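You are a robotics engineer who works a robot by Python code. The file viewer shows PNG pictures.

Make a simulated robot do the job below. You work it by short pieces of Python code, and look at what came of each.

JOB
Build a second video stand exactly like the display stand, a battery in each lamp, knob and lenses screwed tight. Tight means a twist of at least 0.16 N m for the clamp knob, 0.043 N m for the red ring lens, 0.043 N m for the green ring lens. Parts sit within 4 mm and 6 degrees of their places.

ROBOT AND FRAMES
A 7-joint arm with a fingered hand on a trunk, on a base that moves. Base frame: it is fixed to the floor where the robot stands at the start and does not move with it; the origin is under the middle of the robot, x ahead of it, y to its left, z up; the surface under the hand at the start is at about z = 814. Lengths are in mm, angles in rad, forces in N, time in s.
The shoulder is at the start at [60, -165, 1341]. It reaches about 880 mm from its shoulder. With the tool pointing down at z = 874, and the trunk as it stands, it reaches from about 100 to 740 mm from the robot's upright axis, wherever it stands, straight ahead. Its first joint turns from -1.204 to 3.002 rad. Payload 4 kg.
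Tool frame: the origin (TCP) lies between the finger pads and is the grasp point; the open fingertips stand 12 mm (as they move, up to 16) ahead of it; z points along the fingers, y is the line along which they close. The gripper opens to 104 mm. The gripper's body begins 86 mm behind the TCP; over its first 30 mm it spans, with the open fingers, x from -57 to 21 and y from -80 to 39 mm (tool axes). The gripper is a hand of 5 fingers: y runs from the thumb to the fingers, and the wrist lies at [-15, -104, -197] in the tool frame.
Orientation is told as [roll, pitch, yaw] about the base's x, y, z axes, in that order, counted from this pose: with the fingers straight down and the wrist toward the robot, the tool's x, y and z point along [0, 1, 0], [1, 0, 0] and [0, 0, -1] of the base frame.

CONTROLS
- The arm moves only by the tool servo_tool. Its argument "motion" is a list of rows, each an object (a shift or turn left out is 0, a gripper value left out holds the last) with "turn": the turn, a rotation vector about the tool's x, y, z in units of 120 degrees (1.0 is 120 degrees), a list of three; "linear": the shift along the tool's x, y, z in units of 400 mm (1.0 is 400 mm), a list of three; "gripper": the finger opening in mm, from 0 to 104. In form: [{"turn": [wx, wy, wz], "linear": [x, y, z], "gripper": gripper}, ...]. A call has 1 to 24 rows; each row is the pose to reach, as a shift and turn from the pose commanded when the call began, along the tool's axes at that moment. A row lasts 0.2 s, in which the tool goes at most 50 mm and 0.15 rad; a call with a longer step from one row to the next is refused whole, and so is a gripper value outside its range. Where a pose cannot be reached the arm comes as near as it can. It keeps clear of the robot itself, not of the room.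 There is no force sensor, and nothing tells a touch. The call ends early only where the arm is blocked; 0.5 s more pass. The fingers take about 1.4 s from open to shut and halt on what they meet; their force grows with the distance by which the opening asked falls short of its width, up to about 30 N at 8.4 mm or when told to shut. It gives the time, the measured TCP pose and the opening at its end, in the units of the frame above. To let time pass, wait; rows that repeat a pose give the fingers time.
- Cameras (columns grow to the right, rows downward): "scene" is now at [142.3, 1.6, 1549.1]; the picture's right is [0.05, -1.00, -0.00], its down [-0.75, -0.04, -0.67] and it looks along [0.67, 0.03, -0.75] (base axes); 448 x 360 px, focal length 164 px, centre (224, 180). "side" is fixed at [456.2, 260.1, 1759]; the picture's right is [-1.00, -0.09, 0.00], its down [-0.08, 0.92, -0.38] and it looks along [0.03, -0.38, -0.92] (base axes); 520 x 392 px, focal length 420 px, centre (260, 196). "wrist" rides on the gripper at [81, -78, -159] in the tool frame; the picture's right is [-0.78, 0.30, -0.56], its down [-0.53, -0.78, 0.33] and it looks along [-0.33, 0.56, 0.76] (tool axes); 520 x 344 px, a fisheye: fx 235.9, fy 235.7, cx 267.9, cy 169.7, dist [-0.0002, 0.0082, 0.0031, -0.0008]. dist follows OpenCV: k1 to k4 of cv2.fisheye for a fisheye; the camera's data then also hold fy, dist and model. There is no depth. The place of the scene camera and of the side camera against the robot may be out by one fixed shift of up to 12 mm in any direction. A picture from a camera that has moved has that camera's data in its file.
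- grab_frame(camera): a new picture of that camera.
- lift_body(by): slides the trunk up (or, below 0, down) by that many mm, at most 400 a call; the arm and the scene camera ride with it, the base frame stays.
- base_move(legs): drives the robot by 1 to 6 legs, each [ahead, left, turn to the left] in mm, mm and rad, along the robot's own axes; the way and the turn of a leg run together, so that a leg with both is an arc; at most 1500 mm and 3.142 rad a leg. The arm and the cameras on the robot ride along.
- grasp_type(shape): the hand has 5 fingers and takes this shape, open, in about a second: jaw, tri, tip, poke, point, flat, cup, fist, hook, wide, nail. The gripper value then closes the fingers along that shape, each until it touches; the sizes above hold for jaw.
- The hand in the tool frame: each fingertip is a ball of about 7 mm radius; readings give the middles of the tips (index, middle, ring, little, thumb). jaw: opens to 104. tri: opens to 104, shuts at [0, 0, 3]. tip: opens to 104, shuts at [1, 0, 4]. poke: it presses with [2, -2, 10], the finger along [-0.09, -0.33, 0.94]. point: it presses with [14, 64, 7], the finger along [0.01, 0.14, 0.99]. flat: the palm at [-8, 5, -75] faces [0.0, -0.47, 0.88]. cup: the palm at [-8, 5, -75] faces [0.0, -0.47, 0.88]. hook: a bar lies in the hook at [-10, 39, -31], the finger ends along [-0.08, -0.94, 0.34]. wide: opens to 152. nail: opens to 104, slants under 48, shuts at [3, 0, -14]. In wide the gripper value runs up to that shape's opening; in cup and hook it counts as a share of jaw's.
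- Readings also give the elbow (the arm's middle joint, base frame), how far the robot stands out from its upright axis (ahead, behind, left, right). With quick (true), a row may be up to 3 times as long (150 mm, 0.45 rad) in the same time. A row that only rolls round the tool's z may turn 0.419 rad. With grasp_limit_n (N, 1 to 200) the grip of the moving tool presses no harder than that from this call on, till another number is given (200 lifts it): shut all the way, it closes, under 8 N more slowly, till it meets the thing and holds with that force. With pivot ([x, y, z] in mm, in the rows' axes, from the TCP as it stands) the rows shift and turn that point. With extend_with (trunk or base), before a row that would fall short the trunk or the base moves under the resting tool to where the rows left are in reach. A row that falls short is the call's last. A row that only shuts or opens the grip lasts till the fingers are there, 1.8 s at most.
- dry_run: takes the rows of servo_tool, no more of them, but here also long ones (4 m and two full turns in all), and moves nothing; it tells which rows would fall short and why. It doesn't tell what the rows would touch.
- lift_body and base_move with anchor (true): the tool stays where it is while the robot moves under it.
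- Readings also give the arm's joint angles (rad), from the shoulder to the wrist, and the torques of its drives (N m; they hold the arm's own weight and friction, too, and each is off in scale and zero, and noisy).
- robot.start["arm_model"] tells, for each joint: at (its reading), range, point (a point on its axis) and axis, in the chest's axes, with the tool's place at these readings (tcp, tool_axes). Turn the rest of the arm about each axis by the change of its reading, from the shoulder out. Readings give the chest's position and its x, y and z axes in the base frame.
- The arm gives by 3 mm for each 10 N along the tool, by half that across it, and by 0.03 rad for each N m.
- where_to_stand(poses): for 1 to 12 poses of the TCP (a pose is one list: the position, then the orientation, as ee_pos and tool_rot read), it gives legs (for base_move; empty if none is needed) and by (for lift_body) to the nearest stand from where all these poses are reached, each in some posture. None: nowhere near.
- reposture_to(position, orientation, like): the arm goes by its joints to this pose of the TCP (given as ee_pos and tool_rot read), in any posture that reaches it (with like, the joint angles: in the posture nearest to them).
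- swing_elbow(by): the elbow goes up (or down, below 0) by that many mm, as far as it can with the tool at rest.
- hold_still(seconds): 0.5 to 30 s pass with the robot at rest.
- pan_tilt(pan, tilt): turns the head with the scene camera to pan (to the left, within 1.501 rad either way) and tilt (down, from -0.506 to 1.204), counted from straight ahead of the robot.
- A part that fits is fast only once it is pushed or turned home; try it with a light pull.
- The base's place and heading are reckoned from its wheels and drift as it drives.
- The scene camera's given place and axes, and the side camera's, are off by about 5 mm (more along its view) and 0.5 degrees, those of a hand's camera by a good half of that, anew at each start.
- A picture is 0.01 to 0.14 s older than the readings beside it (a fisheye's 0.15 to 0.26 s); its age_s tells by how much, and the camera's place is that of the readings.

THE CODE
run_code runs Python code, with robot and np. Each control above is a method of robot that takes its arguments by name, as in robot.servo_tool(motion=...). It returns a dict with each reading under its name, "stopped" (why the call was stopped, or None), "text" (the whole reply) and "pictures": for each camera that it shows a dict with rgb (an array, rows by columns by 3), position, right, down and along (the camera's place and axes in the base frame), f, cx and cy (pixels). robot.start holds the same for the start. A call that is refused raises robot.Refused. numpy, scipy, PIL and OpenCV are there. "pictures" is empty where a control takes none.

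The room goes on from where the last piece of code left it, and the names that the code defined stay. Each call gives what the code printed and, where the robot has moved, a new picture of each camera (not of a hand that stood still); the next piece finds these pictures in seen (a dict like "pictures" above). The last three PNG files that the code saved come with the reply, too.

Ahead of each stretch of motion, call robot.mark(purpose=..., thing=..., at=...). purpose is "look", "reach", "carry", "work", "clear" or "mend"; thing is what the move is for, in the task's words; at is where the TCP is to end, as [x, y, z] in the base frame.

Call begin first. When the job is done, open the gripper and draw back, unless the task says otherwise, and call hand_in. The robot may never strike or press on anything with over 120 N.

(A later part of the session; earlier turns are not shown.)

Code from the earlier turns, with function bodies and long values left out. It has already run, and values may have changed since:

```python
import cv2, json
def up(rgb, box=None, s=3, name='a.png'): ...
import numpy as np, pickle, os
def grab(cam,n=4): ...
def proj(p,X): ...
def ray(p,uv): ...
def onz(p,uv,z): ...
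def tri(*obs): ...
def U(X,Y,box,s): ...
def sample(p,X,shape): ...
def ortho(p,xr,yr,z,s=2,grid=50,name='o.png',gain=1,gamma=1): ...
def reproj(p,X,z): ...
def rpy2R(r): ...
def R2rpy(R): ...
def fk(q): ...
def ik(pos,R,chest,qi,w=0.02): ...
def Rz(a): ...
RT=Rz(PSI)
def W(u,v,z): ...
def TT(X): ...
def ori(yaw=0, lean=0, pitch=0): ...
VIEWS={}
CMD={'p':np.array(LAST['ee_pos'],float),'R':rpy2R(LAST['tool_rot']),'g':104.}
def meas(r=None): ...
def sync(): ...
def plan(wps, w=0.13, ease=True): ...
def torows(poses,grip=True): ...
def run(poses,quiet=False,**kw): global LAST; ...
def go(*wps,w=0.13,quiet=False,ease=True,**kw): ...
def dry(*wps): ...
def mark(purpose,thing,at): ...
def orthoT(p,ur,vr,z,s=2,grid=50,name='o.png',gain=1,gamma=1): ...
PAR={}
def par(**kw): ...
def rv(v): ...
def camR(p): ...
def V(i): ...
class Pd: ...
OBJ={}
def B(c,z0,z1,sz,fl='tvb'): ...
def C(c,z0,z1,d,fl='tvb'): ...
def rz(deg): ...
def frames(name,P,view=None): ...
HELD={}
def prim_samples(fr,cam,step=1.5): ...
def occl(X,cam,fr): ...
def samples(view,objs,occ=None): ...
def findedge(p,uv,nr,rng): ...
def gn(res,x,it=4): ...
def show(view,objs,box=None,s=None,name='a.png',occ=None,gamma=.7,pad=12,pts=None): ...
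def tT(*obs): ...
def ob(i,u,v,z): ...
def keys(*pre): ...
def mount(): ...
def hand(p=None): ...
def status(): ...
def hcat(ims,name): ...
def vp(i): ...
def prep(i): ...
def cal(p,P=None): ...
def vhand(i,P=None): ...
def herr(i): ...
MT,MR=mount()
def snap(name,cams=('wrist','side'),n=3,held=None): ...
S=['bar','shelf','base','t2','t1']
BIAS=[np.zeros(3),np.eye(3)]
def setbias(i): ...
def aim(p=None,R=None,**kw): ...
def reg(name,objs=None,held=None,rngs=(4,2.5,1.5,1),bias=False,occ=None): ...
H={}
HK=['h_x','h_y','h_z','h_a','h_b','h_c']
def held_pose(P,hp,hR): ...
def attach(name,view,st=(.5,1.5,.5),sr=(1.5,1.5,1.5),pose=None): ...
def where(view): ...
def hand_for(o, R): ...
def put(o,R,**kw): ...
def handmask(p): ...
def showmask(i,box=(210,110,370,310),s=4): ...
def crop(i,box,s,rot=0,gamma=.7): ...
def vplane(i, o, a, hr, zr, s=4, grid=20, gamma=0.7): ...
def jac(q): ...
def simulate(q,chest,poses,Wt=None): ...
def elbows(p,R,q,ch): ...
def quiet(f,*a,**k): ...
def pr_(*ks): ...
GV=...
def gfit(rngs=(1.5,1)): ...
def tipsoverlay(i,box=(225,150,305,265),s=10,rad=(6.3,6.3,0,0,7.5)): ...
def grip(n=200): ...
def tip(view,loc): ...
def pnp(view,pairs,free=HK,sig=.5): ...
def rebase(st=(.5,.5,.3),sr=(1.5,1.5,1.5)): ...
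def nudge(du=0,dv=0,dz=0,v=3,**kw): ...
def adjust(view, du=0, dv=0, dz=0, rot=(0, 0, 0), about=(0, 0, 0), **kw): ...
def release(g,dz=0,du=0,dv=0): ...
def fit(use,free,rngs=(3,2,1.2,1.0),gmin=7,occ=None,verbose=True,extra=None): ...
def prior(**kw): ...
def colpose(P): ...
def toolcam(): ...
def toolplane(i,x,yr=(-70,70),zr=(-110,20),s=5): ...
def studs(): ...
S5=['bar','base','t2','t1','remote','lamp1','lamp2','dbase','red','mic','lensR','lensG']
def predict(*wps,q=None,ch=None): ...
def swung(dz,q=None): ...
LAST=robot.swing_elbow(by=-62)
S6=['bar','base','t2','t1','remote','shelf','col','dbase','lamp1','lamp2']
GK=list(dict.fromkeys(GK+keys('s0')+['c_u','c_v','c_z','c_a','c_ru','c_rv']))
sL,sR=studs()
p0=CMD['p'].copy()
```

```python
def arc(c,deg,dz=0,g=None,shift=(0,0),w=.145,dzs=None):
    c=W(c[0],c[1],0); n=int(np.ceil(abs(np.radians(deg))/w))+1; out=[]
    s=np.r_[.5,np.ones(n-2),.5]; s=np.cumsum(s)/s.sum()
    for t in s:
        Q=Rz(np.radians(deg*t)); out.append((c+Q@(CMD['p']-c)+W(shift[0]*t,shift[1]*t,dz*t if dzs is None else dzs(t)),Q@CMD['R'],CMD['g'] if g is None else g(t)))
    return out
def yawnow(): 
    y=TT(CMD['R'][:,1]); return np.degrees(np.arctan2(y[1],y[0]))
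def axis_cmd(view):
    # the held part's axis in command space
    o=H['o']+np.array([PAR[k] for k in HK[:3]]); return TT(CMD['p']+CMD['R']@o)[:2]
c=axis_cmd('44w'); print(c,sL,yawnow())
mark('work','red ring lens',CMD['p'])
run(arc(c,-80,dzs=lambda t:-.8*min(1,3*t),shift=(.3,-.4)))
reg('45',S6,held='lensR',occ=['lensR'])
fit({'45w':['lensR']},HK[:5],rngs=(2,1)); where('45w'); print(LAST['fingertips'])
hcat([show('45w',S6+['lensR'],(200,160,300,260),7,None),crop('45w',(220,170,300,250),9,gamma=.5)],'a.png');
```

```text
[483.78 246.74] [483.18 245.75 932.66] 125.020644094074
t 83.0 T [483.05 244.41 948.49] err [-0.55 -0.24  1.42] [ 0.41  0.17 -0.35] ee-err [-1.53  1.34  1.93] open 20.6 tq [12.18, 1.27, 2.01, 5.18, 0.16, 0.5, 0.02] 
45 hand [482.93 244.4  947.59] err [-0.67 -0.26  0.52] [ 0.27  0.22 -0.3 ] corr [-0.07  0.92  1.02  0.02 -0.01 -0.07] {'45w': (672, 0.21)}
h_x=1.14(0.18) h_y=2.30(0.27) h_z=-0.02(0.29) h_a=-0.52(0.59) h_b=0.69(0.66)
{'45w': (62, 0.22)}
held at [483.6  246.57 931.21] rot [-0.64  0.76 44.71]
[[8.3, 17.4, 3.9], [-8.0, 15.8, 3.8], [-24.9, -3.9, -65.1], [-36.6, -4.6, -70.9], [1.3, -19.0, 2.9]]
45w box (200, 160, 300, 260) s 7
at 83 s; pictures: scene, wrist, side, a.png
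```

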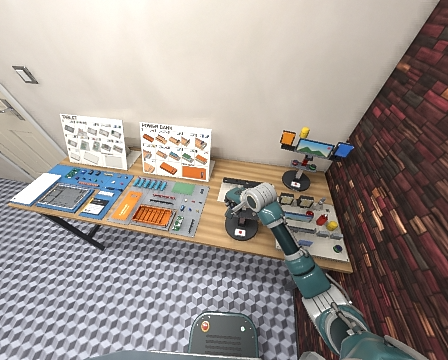

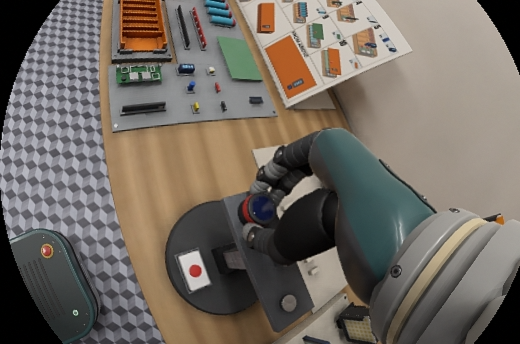

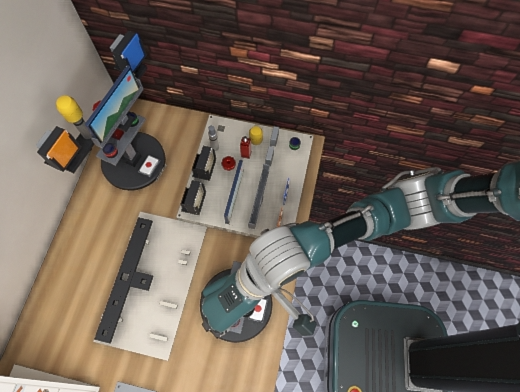

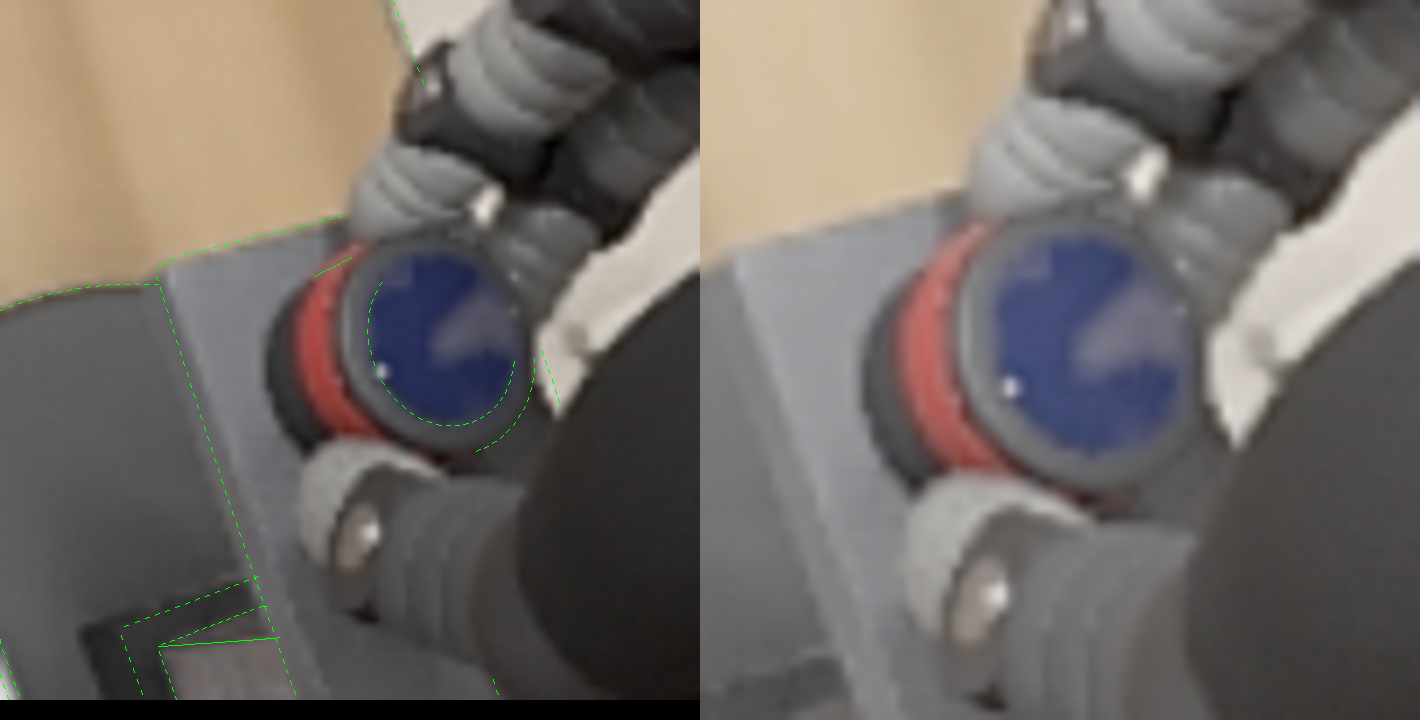

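```python
def shiftof(a,b,box):
    A=VIEWS[a]['f32'].mean(-1); Bm=VIEWS[b]['f32'].mean(-1); x0,y0,x1,y1=box
    def prep_(I):
        I=np.log(I+8); return (I-cv2.GaussianBlur(I,(0,0),2.5)).astype(np.float32)
    A=prep_(A);Bm=prep_(Bm); T=cv2.resize(A[y0:y1,x0:x1],None,fx=6,fy=6,interpolation=cv2.INTER_CUBIC); S_=cv2.resize(Bm[y0-6:y1+6,x0-6:x1+6],None,fx=6,fy=6,interpolation=cv2.INTER_CUBIC)
    m=cv2.matchTemplate(S_,T,cv2.TM_CCOEFF_NORMED); _,mx,_,loc=cv2.minMaxLoc(m); return np.round(np.array(loc)/6-6,1).tolist(),round(mx,2)
def fingers(a,b): print(a,b,'thumb',shiftof(a,b,(244,225,262,244)),'index',shiftof(a,b,(257,164,282,187)),'middle',shiftof(a,b,(271,180,287,196)))
run(arc(axis_cmd('45w')+[-.2,-.3],-80,-.4,shift=(.2,-.2)))
reg('46',S6,held='lensR',occ=['lensR'])
fit({'46w':['lensR']},HK[:5],rngs=(2,1)); where('46w'); print(LAST['fingertips'],LAST['joint angles'])
for b in('43w','44w','45w','46w'): fingers('42w',b)
hcat([crop(i,(228,155,300,255),7,gamma=.55) for i in('44w','45w','46w')],'a.png');
```

```text
t 85.7 T [480.74 246.4  946.79] err [-1.72 -0.06  0.12] [ 0.   -0.2  -0.26] ee-err [-1.4   0.32  1.63] open 19.4 tq [11.88, -4.1, 0.47, 5.4, -0.31, 0.23, 0.07] 
46 hand [481.26 246.98 947.54] err [-1.2   0.53  0.87] [-0.09 -0.15  0.13] corr [-0.56  0.35 -0.27  0.22  0.   -0.39] {'46w': (1092, 0.19)}
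h_x=0.24(0.20) h_y=1.91(0.28) h_z=-0.02(0.29) h_a=0.20(0.68) h_b=-0.17(0.72)
{'46w': (56, 0.2)}
held at [482.66 246.11 931.15] rot [  0.07  -0.1  -34.87]
[[7.9, 17.3, 4.2], [-8.9, 16.1, 4.0], [-24.9, -3.9, -65.1], [-36.6, -4.6, -70.9], [0.5, -18.9, 2.7]] [0.365, 0.033, -0.695, 1.754, -0.405, -1.89, 1.267]
42w 43w thumb ([0.0, 0.0], 0.99) index ([0.0, 0.0], 0.99) middle ([0.0, 0.0], 0.99)
42w 44w thumb ([0.2, -0.2], 0.96) index ([0.0, -0.2], 0.94) middle ([0.0, -0.2], 0.95)
42w 45w thumb ([0.2, -0.3], 0.89) index ([-0.2, -1.0], 0.75) middle ([-0.2, -0.8], 0.75)
42w 46w thumb ([0.7, 0.0], 0.73) index ([0.7, -0.2], 0.74) middle ([0.7, 0.2], 0.57)
at 86 s; pictures: scene, wrist, side, a.png
```

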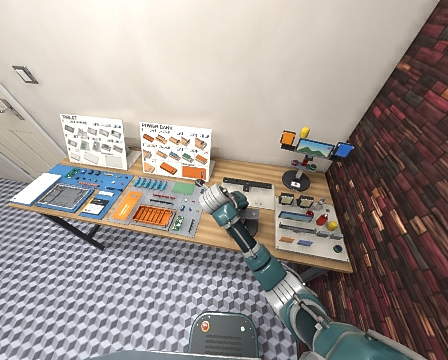

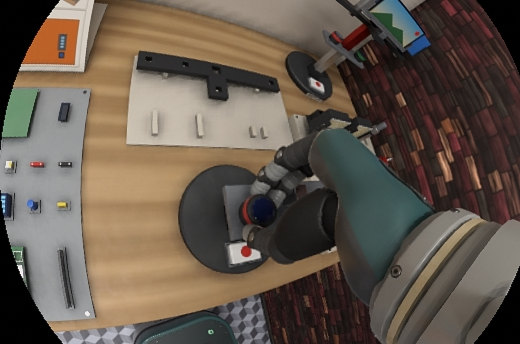

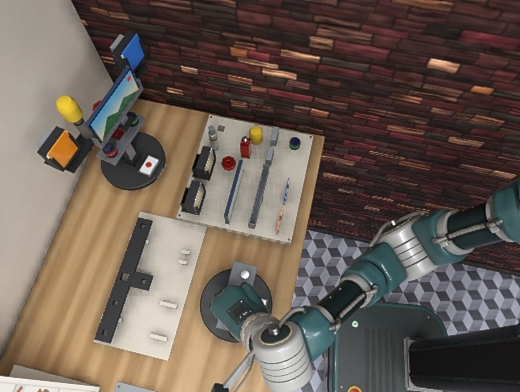

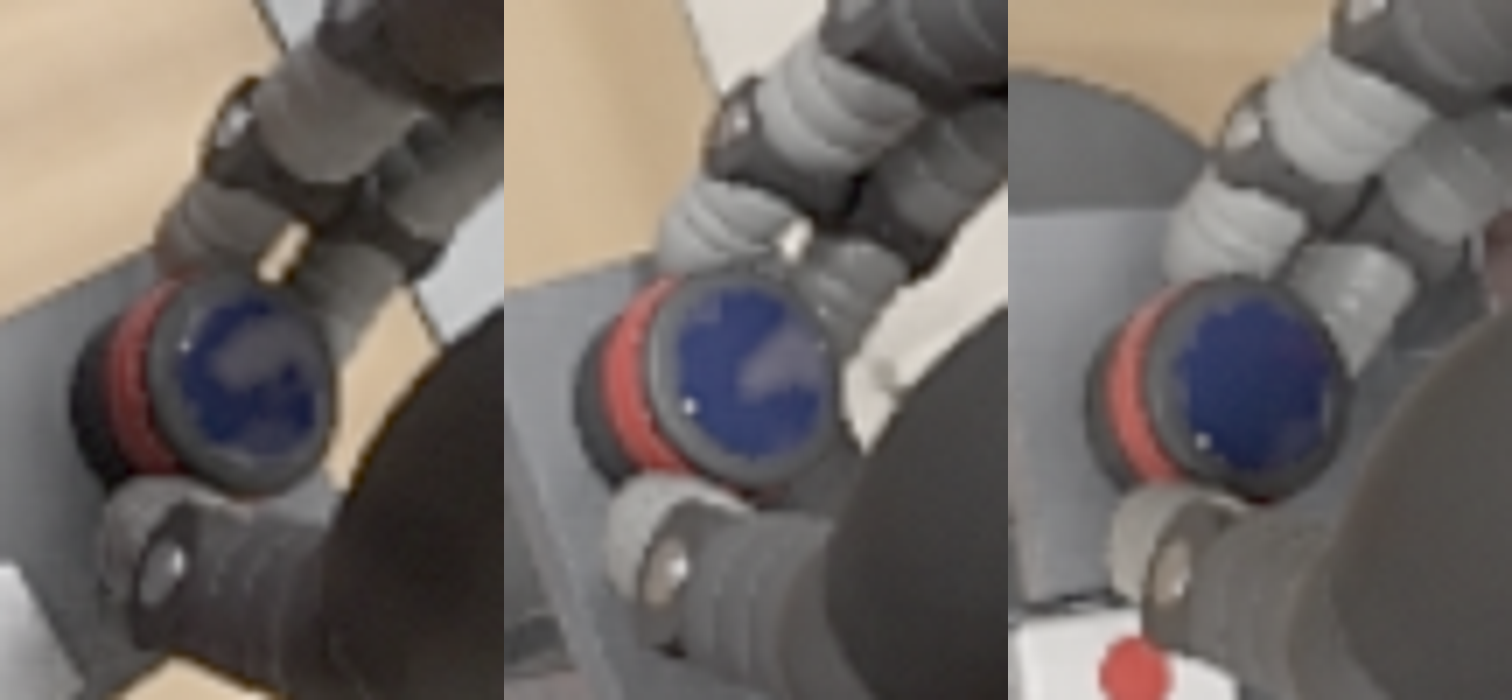

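```python
cL=axis_cmd('46w')+[.3,-.2]; zL=CMD['p'][2]; print(cL,zL)
release(33,.6)
HELD.clear()
reg('47',S6,occ=['lensR'])
run(arc(cL,160,dzs=lambda t:7*min(1,6*t)))
reg('48',S6,occ=['lensR'])
par(lr_u=(sL[0],1.5),lr_v=(sL[1],1.5),lr_z=(PAR['sh_z'],2))
fit({'47w':['lensR'],'48w':['lensR']},['lr_u','lr_v','lr_z'],rngs=(2.5,1.5,1),occ=['shelf','col']); print(sL)
hcat([show(i,S6+['lensR'],(215,165,295,255),8,None) for i in('47w','48w')],'a.png');
```

```text
[484.12 245.4 ] 946.665488777308
47 hand [480.68 247.4  946.94] err [-1.78  0.95 -0.33] [ 0.06 -0.04 -0.08] corr [ 0.45  0.09 -0.26  0.04 -0.01  0.02] {'47w': (1063, 0.15)}
t 91.9 T [484.83 243.48 955.57] err [-0.48 -0.37  1.31] [-0.04  0.22  0.22] ee-err [-2.44  0.04  0.43] open 33.7 tq [18.11, 0.97, 4.69, 3.74, 0.83, 0.1, 0.08] 
48 hand [485.56 244.01 954.87] err [0.24 0.16 0.6 ] [ 0.18  0.14 -0.13] corr [-0.23  1.05  0.38 -0.13  0.39  0.25] {'48w': (892, 0.19)}
lr_u=481.92(0.09) lr_v=246.65(0.11) lr_z=932.76(0.18)
{'47w': (97, 0.28), '48w': (102, 0.23)}
[483.18 245.75 932.66]
47w box (215, 165, 295, 255) s 8
48w box (215, 165, 295, 255) s 8
at 92 s; pictures: scene, wrist, side, a.png
```

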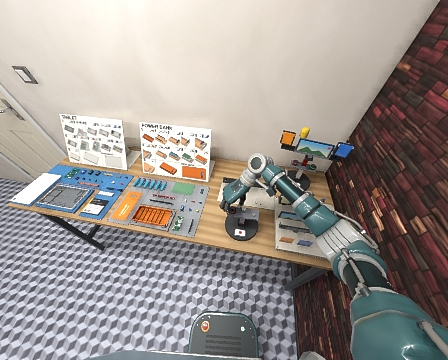

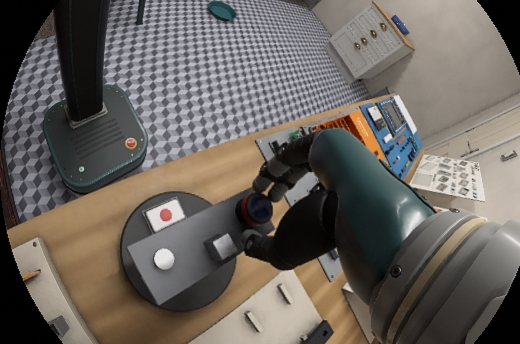

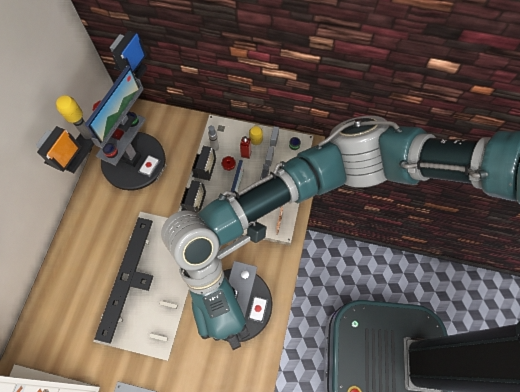

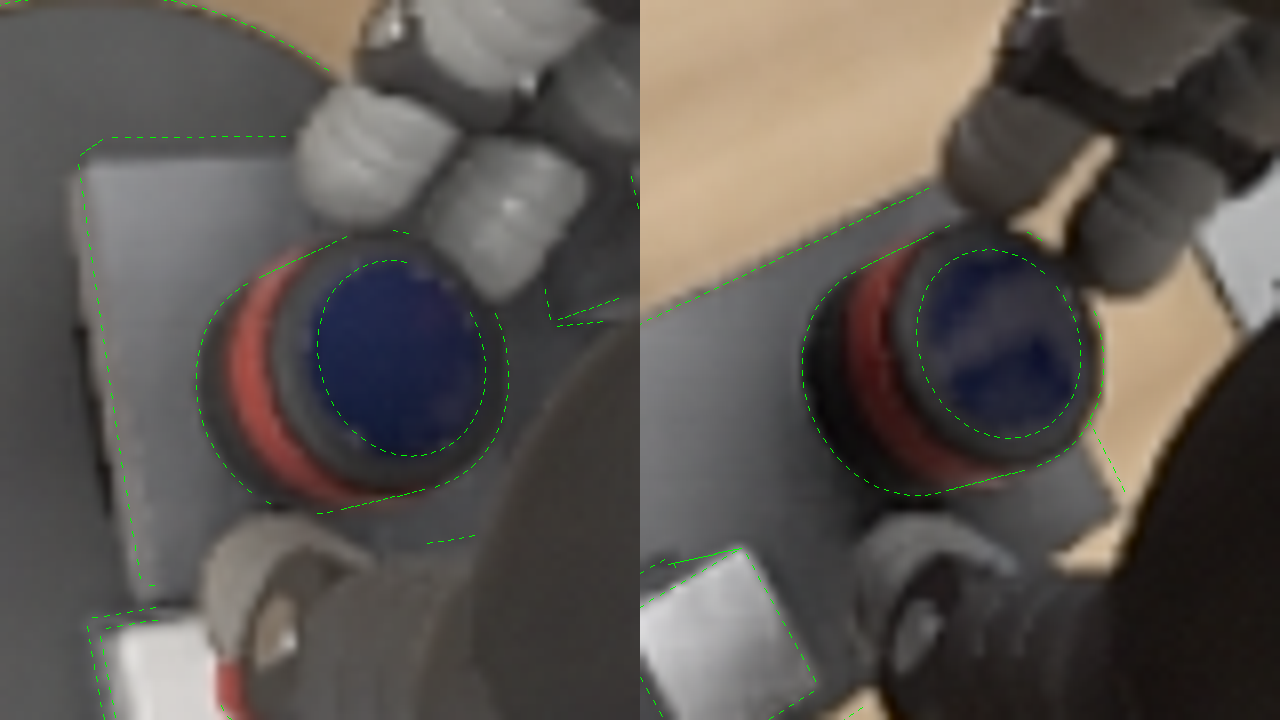

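```python
print(TT(LAST['elbow']),LAST['joint angles'])
par(sh_ru=(0,4),sh_rv=(0,4),sh_a=(-1.7,3),sh_u=(493.9,1),sh_v=(201.4,1),sh_z=(932.66,1.5))
_shp=OBJ['shelf']
def shelfprims(P): return [B((-P.sh_o,0),-P.sh_T,0,(P.sh_W,P.sh_L),'tvbs'),B((0,0),-1,0,(P.sh_H,)*2,'th'),C((-P.sh_so,P.sh_s),0,P.sh_sh,P.sh_d,'t'),C((-P.sh_so,-P.sh_s),0,P.sh_sh,P.sh_d,'t')]
def shelfpose(P): return np.array([P.sh_u,P.sh_v,P.sh_z]),rv(np.radians([P.sh_ru,P.sh_rv,P.sh_a]))
OBJ['shelf']=lambda P:shelfpose(P)+(shelfprims(P),)
OBJ['shelf0']=lambda P:((P.s0_u,P.s0_v,P.s0_z),rz(P.s0_a),shelfprims(P))
def lensprims(P): return [C((0,0),0,P.l_H,P.l_D,'tvbs'),C((0,0),P.l_H,P.l_H+P.l_gz,P.l_g,'t')]
def onshelf(P,d): o,R=shelfpose(P); return o+R@np.array(d),R
par(lL_x=(0,1.5),lL_y=(0,1.5),lL_z=(1,2))
OBJ['lensL']=lambda P:onshelf(P,(-12+P.lL_x,44+P.lL_y,P.lL_z))+(lensprims(P),)
S7=['bar','base','t2','t1','remote','col','dbase','lamp1','lamp2']
for i in('47w','48w'):
    for k in vp(i): PAR[k]=0
SH=['sh_u','sh_v','sh_z','sh_a','sh_ru','sh_rv']
fit({i:S7 for i in('47w','48w')},vp('47w')+vp('48w'),rngs=(3,2,1),occ=['shelf','lensL'])
fit({i:['shelf','lensL'] for i in('47w','48w')},SH+keys('lL'),rngs=(4,3,2,1),occ=['col'])
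fit({i:S7+['shelf','lensL'] for i in('47w','48w')},SH+keys('lL')+vp('47w')+vp('48w'),rngs=(1.5,1))
hcat([show('47w',S7+['shelf','lensL'],(200,160,300,280),6,None),show('48w',S7+['shelf','lensL'],(115,165,295,320),5,None)],'a.png');
```

```text
[ 318.93  -47.76 1136.8 ] [0.824, 0.426, -0.901, 1.36, 1.48, -1.543, -1.361]
47wtx=0.08(0.24) 47wty=0.07(0.28) 47wtz=-0.19(0.19) 47wrx=0.04(0.04) 47wry=0.02(0.03) 47wrz=0.03(0.03) 48wtx=0.22(0.28) 48wty=0.71(0.22) 48wtz=0.61(0.21) 48wrx=-0.18(0.04) 48wry=0.31(0.05) 48wrz=0.24(0.04)
{'47w': (1032, 0.15), '48w': (656, 0.16)}
sh_u=493.12(0.07) sh_v=202.31(0.10) sh_z=933.37(0.25) sh_a=-0.69(0.11) sh_ru=-3.78(0.36) sh_rv=-0.27(0.52) lL_x=0.31(0.22) lL_y=-0.10(0.13) lL_z=2.36(0.33)
{'47w': (159, 0.19), '48w': (375, 0.25)}
sh_u=493.18(0.11) sh_v=202.29(0.15) sh_z=933.14(0.33) sh_a=-0.67(0.12) sh_ru=-3.68(0.37) sh_rv=-0.38(0.53) lL_x=0.33(0.22) lL_y=-0.07(0.14) lL_z=2.41(0.35) 47wtx=-0.01(0.22) 47wty=0.04(0.23) 47wtz=-0.23(0.19) 47wrx=0.04(0.03) 47wry=0.03(0.03) 47wrz=0.04(0.03) 48wtx=0.12(0.26) 48wty=0.82(0.21) 48wtz=0.51(0.19) 48wrx=-0.16(0.04) 48wry=0.33(0.05) 48wrz=0.24(0.04)
{'47w': (1194, 0.16), '48w': (1033, 0.18)}
47w box (200, 160, 300, 280) s 6
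48w box (115, 165, 295, 320) s 5
at 92 s; pictures: a.png
```

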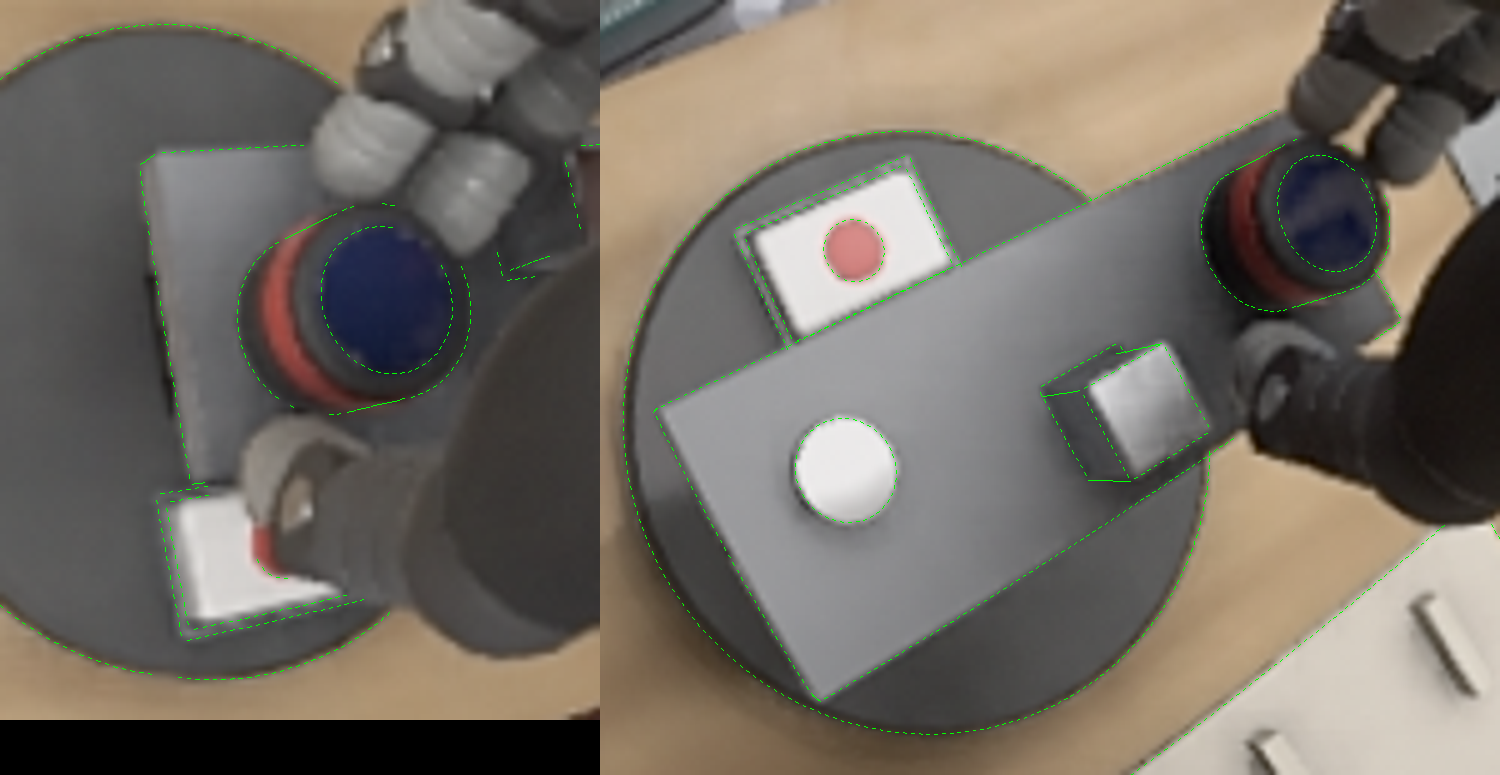

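```python
setbias('48w')
o,R=OBJ['lensL'](Pd(PAR))[:2]; Rt=rv(np.radians([PAR['sh_ru'],PAR['sh_rv'],0]))
Rh=RT@Rt@RT.T@ori(125); ph=RT@(o+R@[0,0,16.3])-Rh@[.6,1.2,0]
mark('work','red ring lens',ph)
go(aim(ph,Rh,v=5)); grip(7)
piv=W(PAR['c_u'],PAR['c_v']+11,925)-BIAS[0]; Q=RT@Rt.T@RT.T
go(dict(p=piv+Q@(CMD['p']-piv),R=Q@CMD['R'],v=2),w=.03)
def regstand(name,objs=('shelf','lensL'),free=None,extra_static=(),rngs=(3,2,1)):
    reg(name,S7+list(extra_static),occ=list(objs)); i=name+'w'
    fit({i:list(objs)},free or SH,rngs=rngs,occ=['col'])
prior(sh_u=(493.7,.4),sh_v=(201.7,.4),sh_z=(932.9,.4),sh_ru=(0,4),sh_rv=(0,1.5),lL_z=(2.4,2))
PAR['sh_ru']=-1.5; PAR['lL_x']=PAR['lL_y']=0
regstand('49',free=SH+['lL_z'])
show('49w',S7+['shelf','lensL'],(115,165,295,320),7,'a.png');
```

```text
t 92.8 T [483.02 246.76 948.82] err [0.11 0.31 0.52] [0.32 0.22 0.04] ee-err [-0.48  0.61  0.7 ] open 33.7 tq [18.16, 0.58, 4.77, 3.63, 0.82, 0.27, 0.05] 
t 94.1 T [483.06 247.3  949.06] err [0.15 0.85 0.76] [0.4  0.22 0.05] ee-err [-0.54  1.11  0.9 ] open 20.7 tq [17.81, 1.6, 4.94, 3.69, 0.64, 0.05, 0.04] 
[[8.6, 17.2, 3.8], [-9.5, 17.2, 4.1], [-25.0, -7.1, -60.0], [-35.7, -8.5, -65.9], [-0.6, -19.9, 2.6]]
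t 95.2 T [484.5  244.78 951.76] err [ 1.43 -0.06  1.24] [0.15 0.12 0.14] ee-err [-0.41 -0.17  0.39] open 20.1 tq [17.81, 2.4, 4.85, 3.52, 0.5, -0.01, 0.06] 
49 hand [483.25 244.42 950.84] err [ 0.17 -0.41  0.33] [0.16 0.05 0.13] corr [-0.75 -0.15  0.21 -0.02  0.02 -0.05] {'49w': (660, 0.11)}
sh_u=493.53(0.08) sh_v=201.36(0.10) sh_z=932.58(0.30) sh_a=-1.54(0.11) sh_ru=0.65(0.49) sh_rv=-0.30(0.50) lL_z=2.49(0.47)
{'49w': (352, 0.2)}
49w box (115, 165, 295, 320) s 7
at 95 s; pictures: scene, wrist, side, a.png
```

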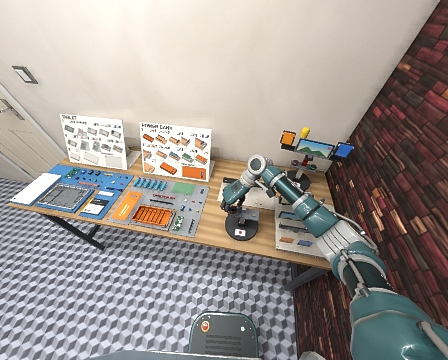

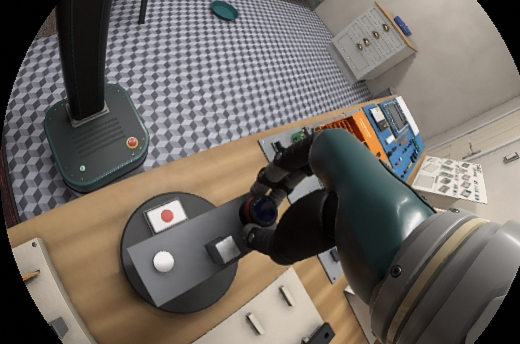

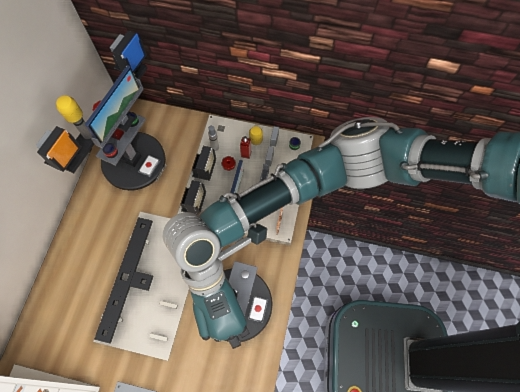

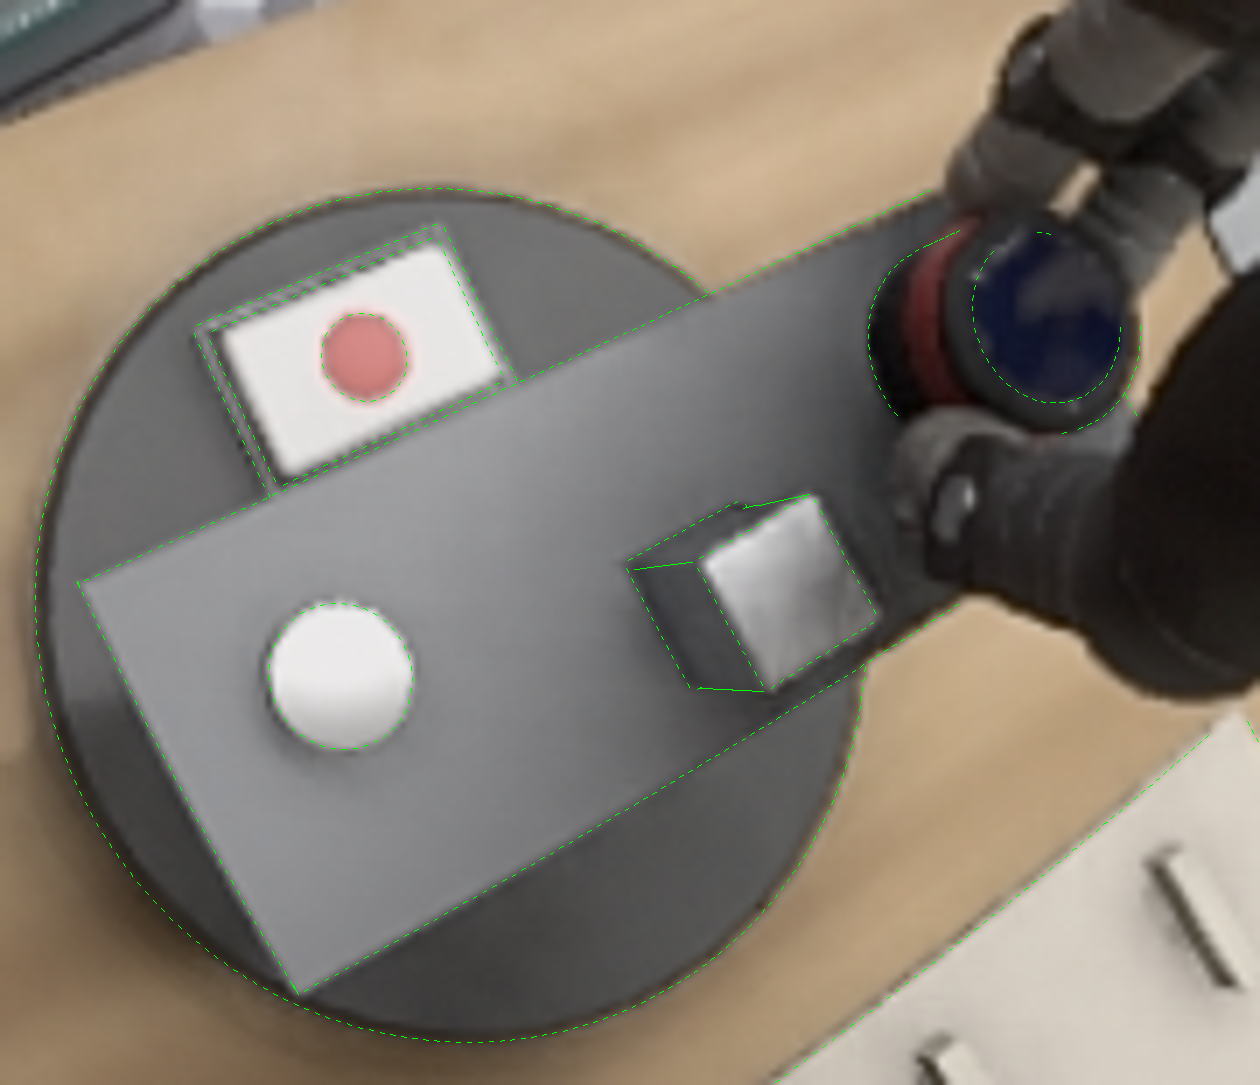

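```python
def cmd_axis(view,pt): return (np.array(pt[:2])-herr(view)[0][:2])
sL=onshelf(Pd(PAR),(-12,44,0))[0]; print(sL,cmd_axis('49w',sL))
cA=cmd_axis('49w',sL)
run(arc(cA,-160,-1.5,shift=(1.2,-.6)))
PAR['lL_z']=1.2
regstand('50',free=SH+['lL_z']); print(LAST['fingertips']); fingers('49w','50w'); fingers('46w','50w')
hcat([show('50w',S7+['shelf','lensL'],(200,160,300,280),6,None),crop('50w',(228,155,300,255),7,gamma=.55)],'a.png');
```

```text
[482.72 245.67 933.02] [482.54 246.08]
t 99.7 T [481.63 248.   948.69] err [-1.19  1.53 -0.33] [0.15 0.16 0.07] ee-err [-0.14 -0.49  0.49] open 21.2 tq [12.83, -4.0, 0.77, 5.72, -0.18, 0.44, 0.15] 
50 hand [483.36 247.11 948.27] err [ 0.54  0.64 -0.75] [0.33 0.08 0.12] corr [-0.11 -0.62  0.85  0.09 -0.2   0.  ] {'50w': (591, 0.45)}
sh_u=493.39(0.35) sh_v=201.88(0.26) sh_z=932.75(0.37) sh_a=-3.26(0.39) sh_ru=-2.32(0.68) sh_rv=-0.71(0.50) lL_z=2.64(0.62)
{'50w': (128, 0.24)}
[[8.6, 17.2, 3.8], [-8.7, 15.7, 4.4], [-25.8, -4.4, -65.8], [-37.1, -5.1, -71.4], [-0.3, -19.9, 2.8]]
49w 50w thumb ([0.2, 0.5], 0.69) index ([-0.2, -0.8], 0.7) middle ([-0.2, 0.3], 0.52)
46w 50w thumb ([0.0, 0.8], 0.9) index ([-0.3, 0.7], 0.86) middle ([0.8, -0.7], 0.87)
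50w box (200, 160, 300, 280) s 6
at 100 s; pictures: scene, wrist, side, a.png
```

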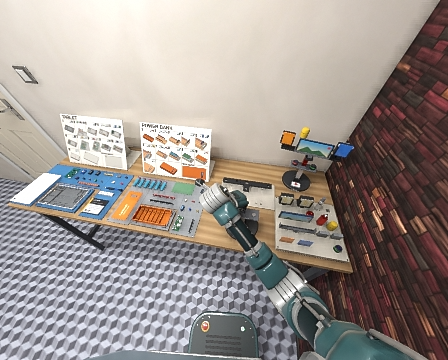

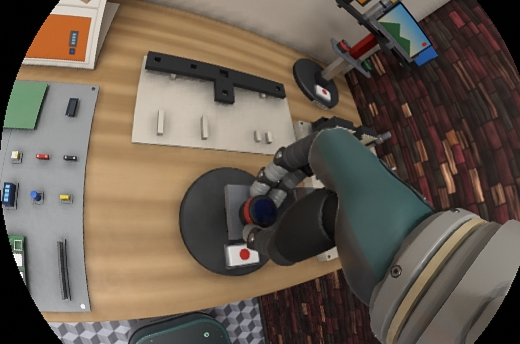

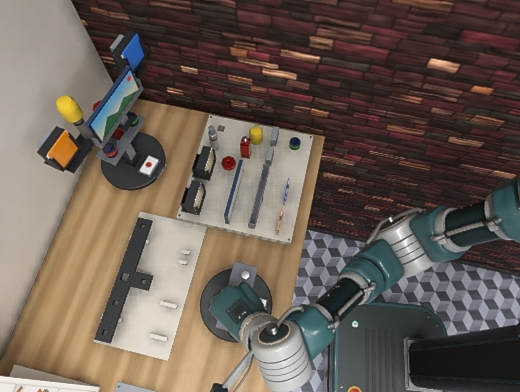

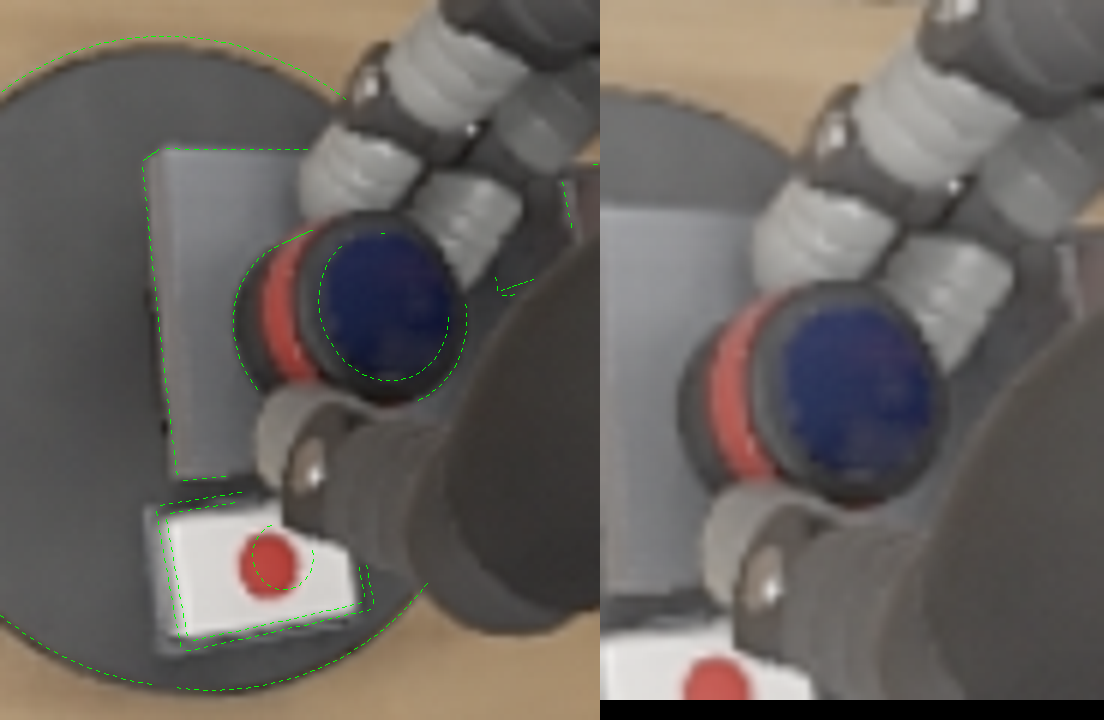

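```python
snap('50b'); print(np.abs(VIEWS['50bw']['f32']-VIEWS['50w']['f32']).mean(),VIEWS['50w']['age_s'],VIEWS['50bw']['age_s'],VIEWS['46w']['age_s'])
for i in('46w','50w','50bw'): print(i,TT(VIEWS[i]['raw'][0]),np.degrees(R2rpy(VIEWS[i]['eeR'])),np.degrees(R2rpy(VIEWS[i]['raw'][1]@MR.T)))
hcat([show(i,S7,(100,20,350,290),3,None) for i in('46w','50bw')],'a.png')
hcat([crop(i,(190,255,290,355),7) for i in('46s','50bs')],'b.png')
```

```text
1.2746403 0.183 0.183 0.207
46w [ 464.91  357.3  1106.1 ] [  0.11   0.11 -43.09] [  0.01   0.06 -43.04]
50w [ 465.78  358.33 1108.4 ] [  0.     0.4  -42.74] [ -0.02   0.39 -42.62]
50bw [ 465.78  358.33 1108.4 ] [  0.     0.4  -42.74] [ -0.02   0.39 -42.62]
46w box (100, 20, 350, 290) s 3
50bw box (100, 20, 350, 290) s 3
at 100 s; pictures: a.png, b.png
```

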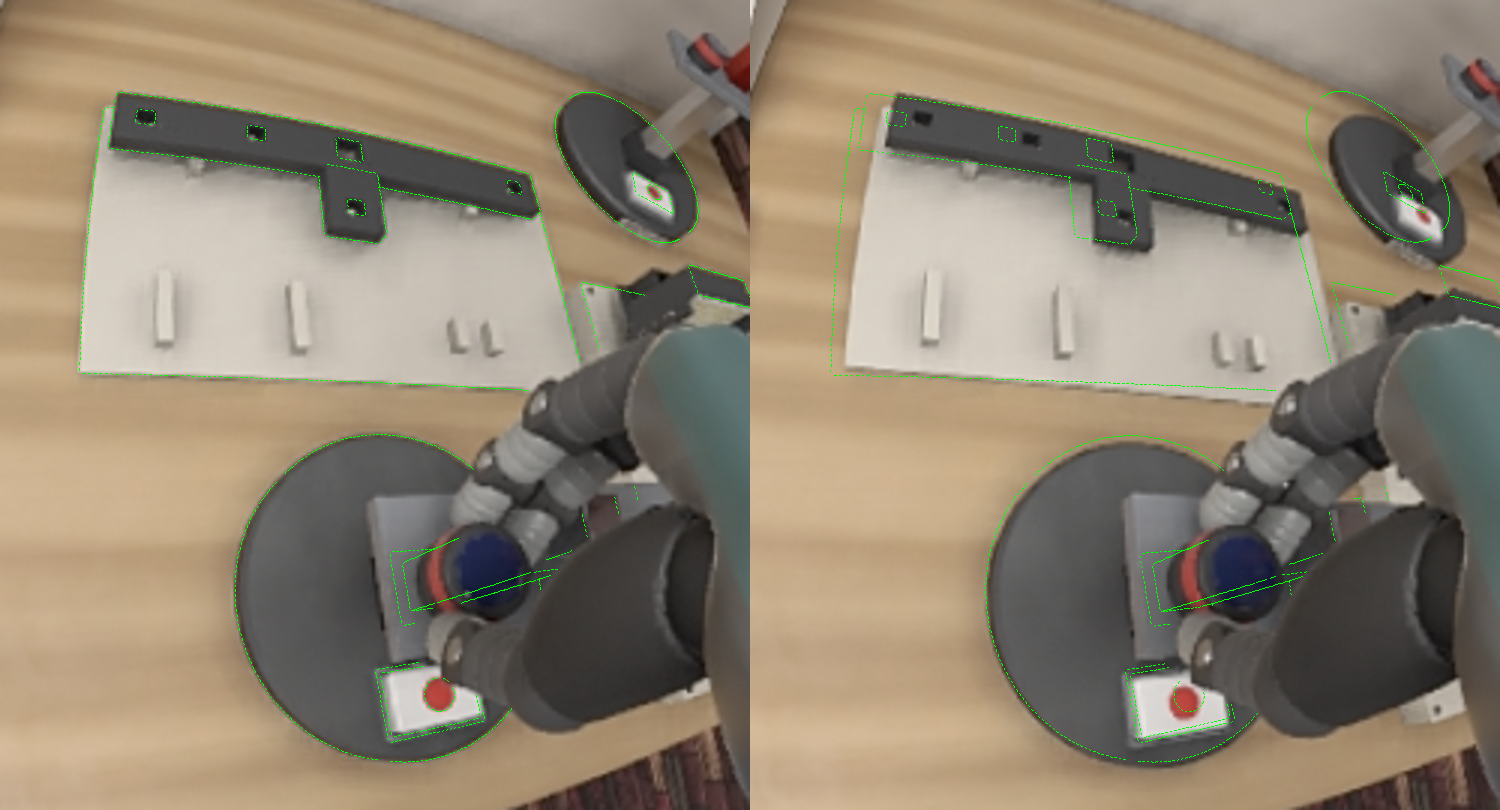

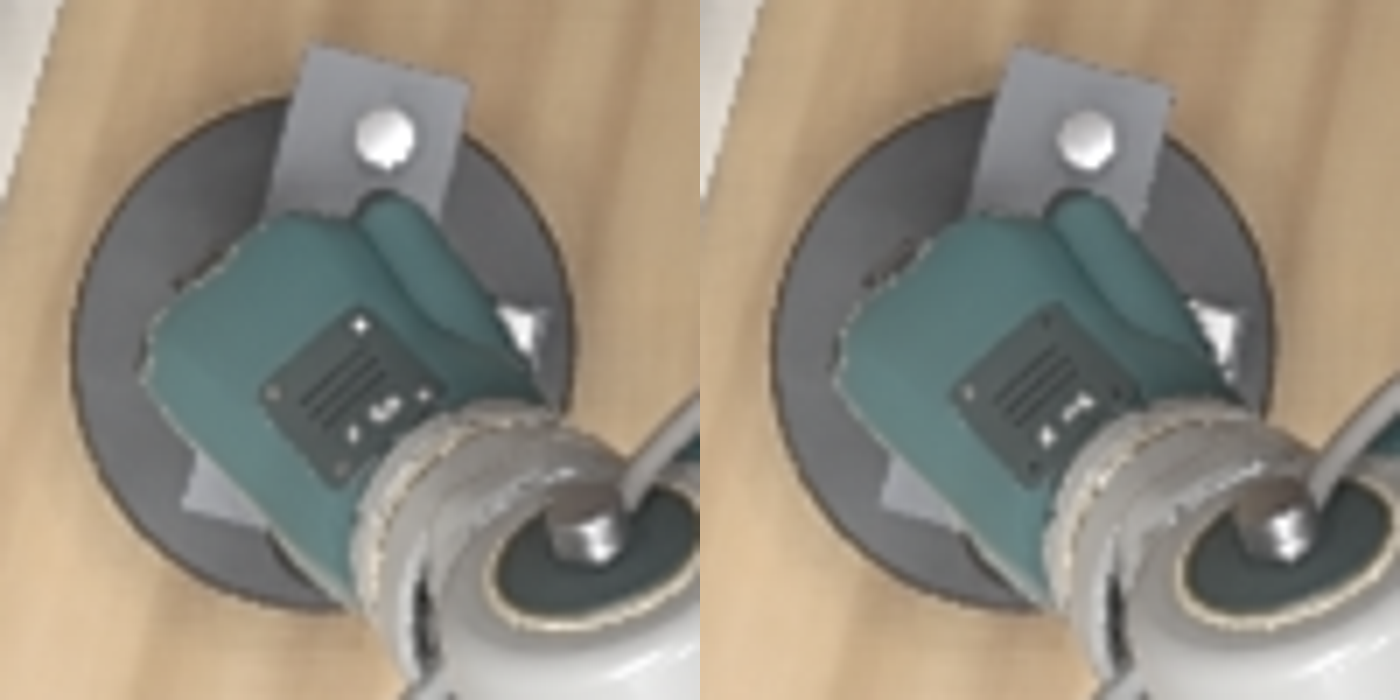

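```python
def settle(t=.5):
    global LAST
    LAST=robot.hold_still(seconds=t)
def reg(name,objs=None,held=None,rngs=(4,2.5,1.5,1),bias=False,occ=None,wait=True):
    if wait: settle()
    snap(name,held=held); i=name+'w'
    s=quiet(fit,{i:objs or S},vp(i),rngs=rngs,occ=occ)
    h,R=vhand(i); print(name,'hand',TT(h),'err',*herr(i),'corr',np.array([PAR[k] for k in vp(i)]),s.splitlines()[-1],'open',LAST['opening'],'tq',LAST['joint torques'])
    if bias: setbias(i)
par(sh_u=(493.7,.4),sh_v=(201.6,.4),sh_z=(932.8,.3),sh_a=(-1.6,3),sh_ru=(0,4),sh_rv=(0,1.5),lL_z=(1.5,2))
reg('51',S7,occ=['shelf','lensL'])
VIEWS['51s']['excl']=[[(205,300),(235,280),(300,280),(300,392),(205,392)]]
fit({'51w':['shelf','lensL'],'51s':['shelf']},SH+['lL_z'],rngs=(3,2,1),occ=['col']); print(LAST['fingertips']); fingers('49w','51w'); fingers('46w','51w')
hcat([show('51w',S7+['shelf','lensL'],(200,160,300,280),6,None),crop('51w',(228,155,300,255),7,gamma=.55)],'a.png');
```

```text
51 hand [482.32 246.89 949.18] err [-0.5   0.42  0.17] [0.15 0.09 0.15] corr [ 0.19 -0.19 -0.05  0.04  0.01  0.04] {'51w': (1057, 0.16)} open 21.2 tq [12.81, -3.61, 0.58, 5.7, -0.11, 0.43, 0.05]
sh_u=493.34(0.12) sh_v=201.93(0.18) sh_z=932.71(0.28) sh_a=-1.60(0.14) sh_ru=-1.45(0.45) sh_rv=0.33(0.44) lL_z=2.39(0.48)
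{'51w': (127, 0.2), '51s': (55, 0.2)}
[[8.6, 17.2, 3.8], [-8.7, 15.7, 4.4], [-25.8, -4.4, -65.8], [-37.1, -5.1, -71.4], [-0.3, -19.9, 2.8]]
49w 51w thumb ([0.3, 0.5], 0.67) index ([-0.2, -0.7], 0.69) middle ([-0.3, 0.3], 0.55)
46w 51w thumb ([0.0, 0.5], 0.91) index ([-0.3, 0.7], 0.87) middle ([0.8, -0.7], 0.86)
51w box (200, 160, 300, 280) s 6
at 100 s; pictures: scene, wrist, side, a.png
```

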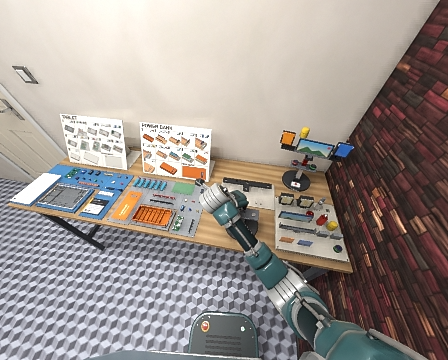

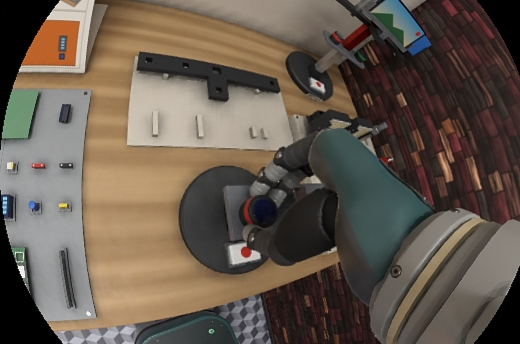

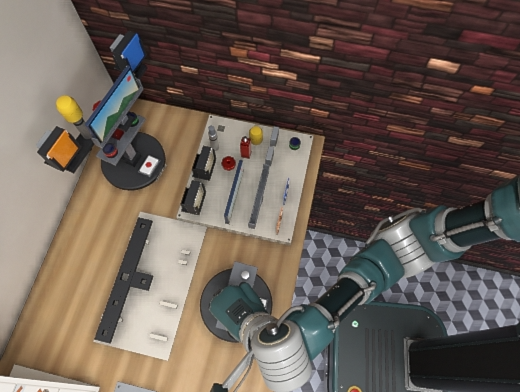

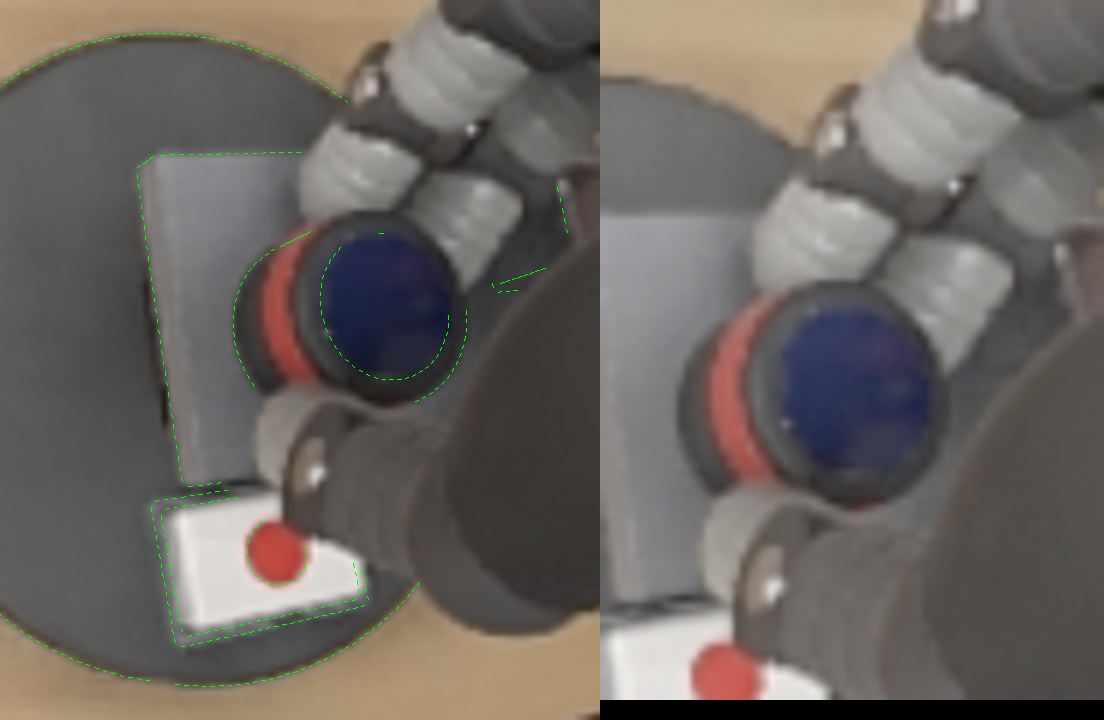

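```python
nudge(0,0,4,v=2,quiet=True)
reg('52',S7,occ=['shelf','lensL'])
VIEWS['52s']['excl']=[[(205,300),(235,280),(300,280),(300,392),(205,392)]]
PAR['sh_ru']=1; PAR['lL_z']=3.5; prior(lL_z=(3,3),sh_z=(933,.5))
fit({'52w':['shelf','lensL'],'52s':['shelf']},SH+['lL_z'],rngs=(3,2,1),occ=['col'])
hcat([show('52w',S7+['shelf','lensL'],(200,160,300,280),6,None),crop('51w',(200,160,300,280),6)],'a.png');
```

```text
52 hand [482.08 246.61 951.68] err [-0.74  0.14 -1.33] [0.15 0.12 0.22] corr [-0.07  0.25  0.37  0.   -0.02 -0.  ] {'52w': (1065, 0.16)} open 20.5 tq [13.14, -4.8, 0.91, 6.2, -0.38, 0.57, 0.12]
sh_u=493.24(0.11) sh_v=201.95(0.19) sh_z=932.63(0.42) sh_a=-1.80(0.14) sh_ru=1.27(0.45) sh_rv=0.42(0.45) lL_z=2.59(0.43)
{'52w': (138, 0.14), '52s': (54, 0.18)}
52w box (200, 160, 300, 280) s 6
at 101 s; pictures: scene, wrist, side, a.png
```

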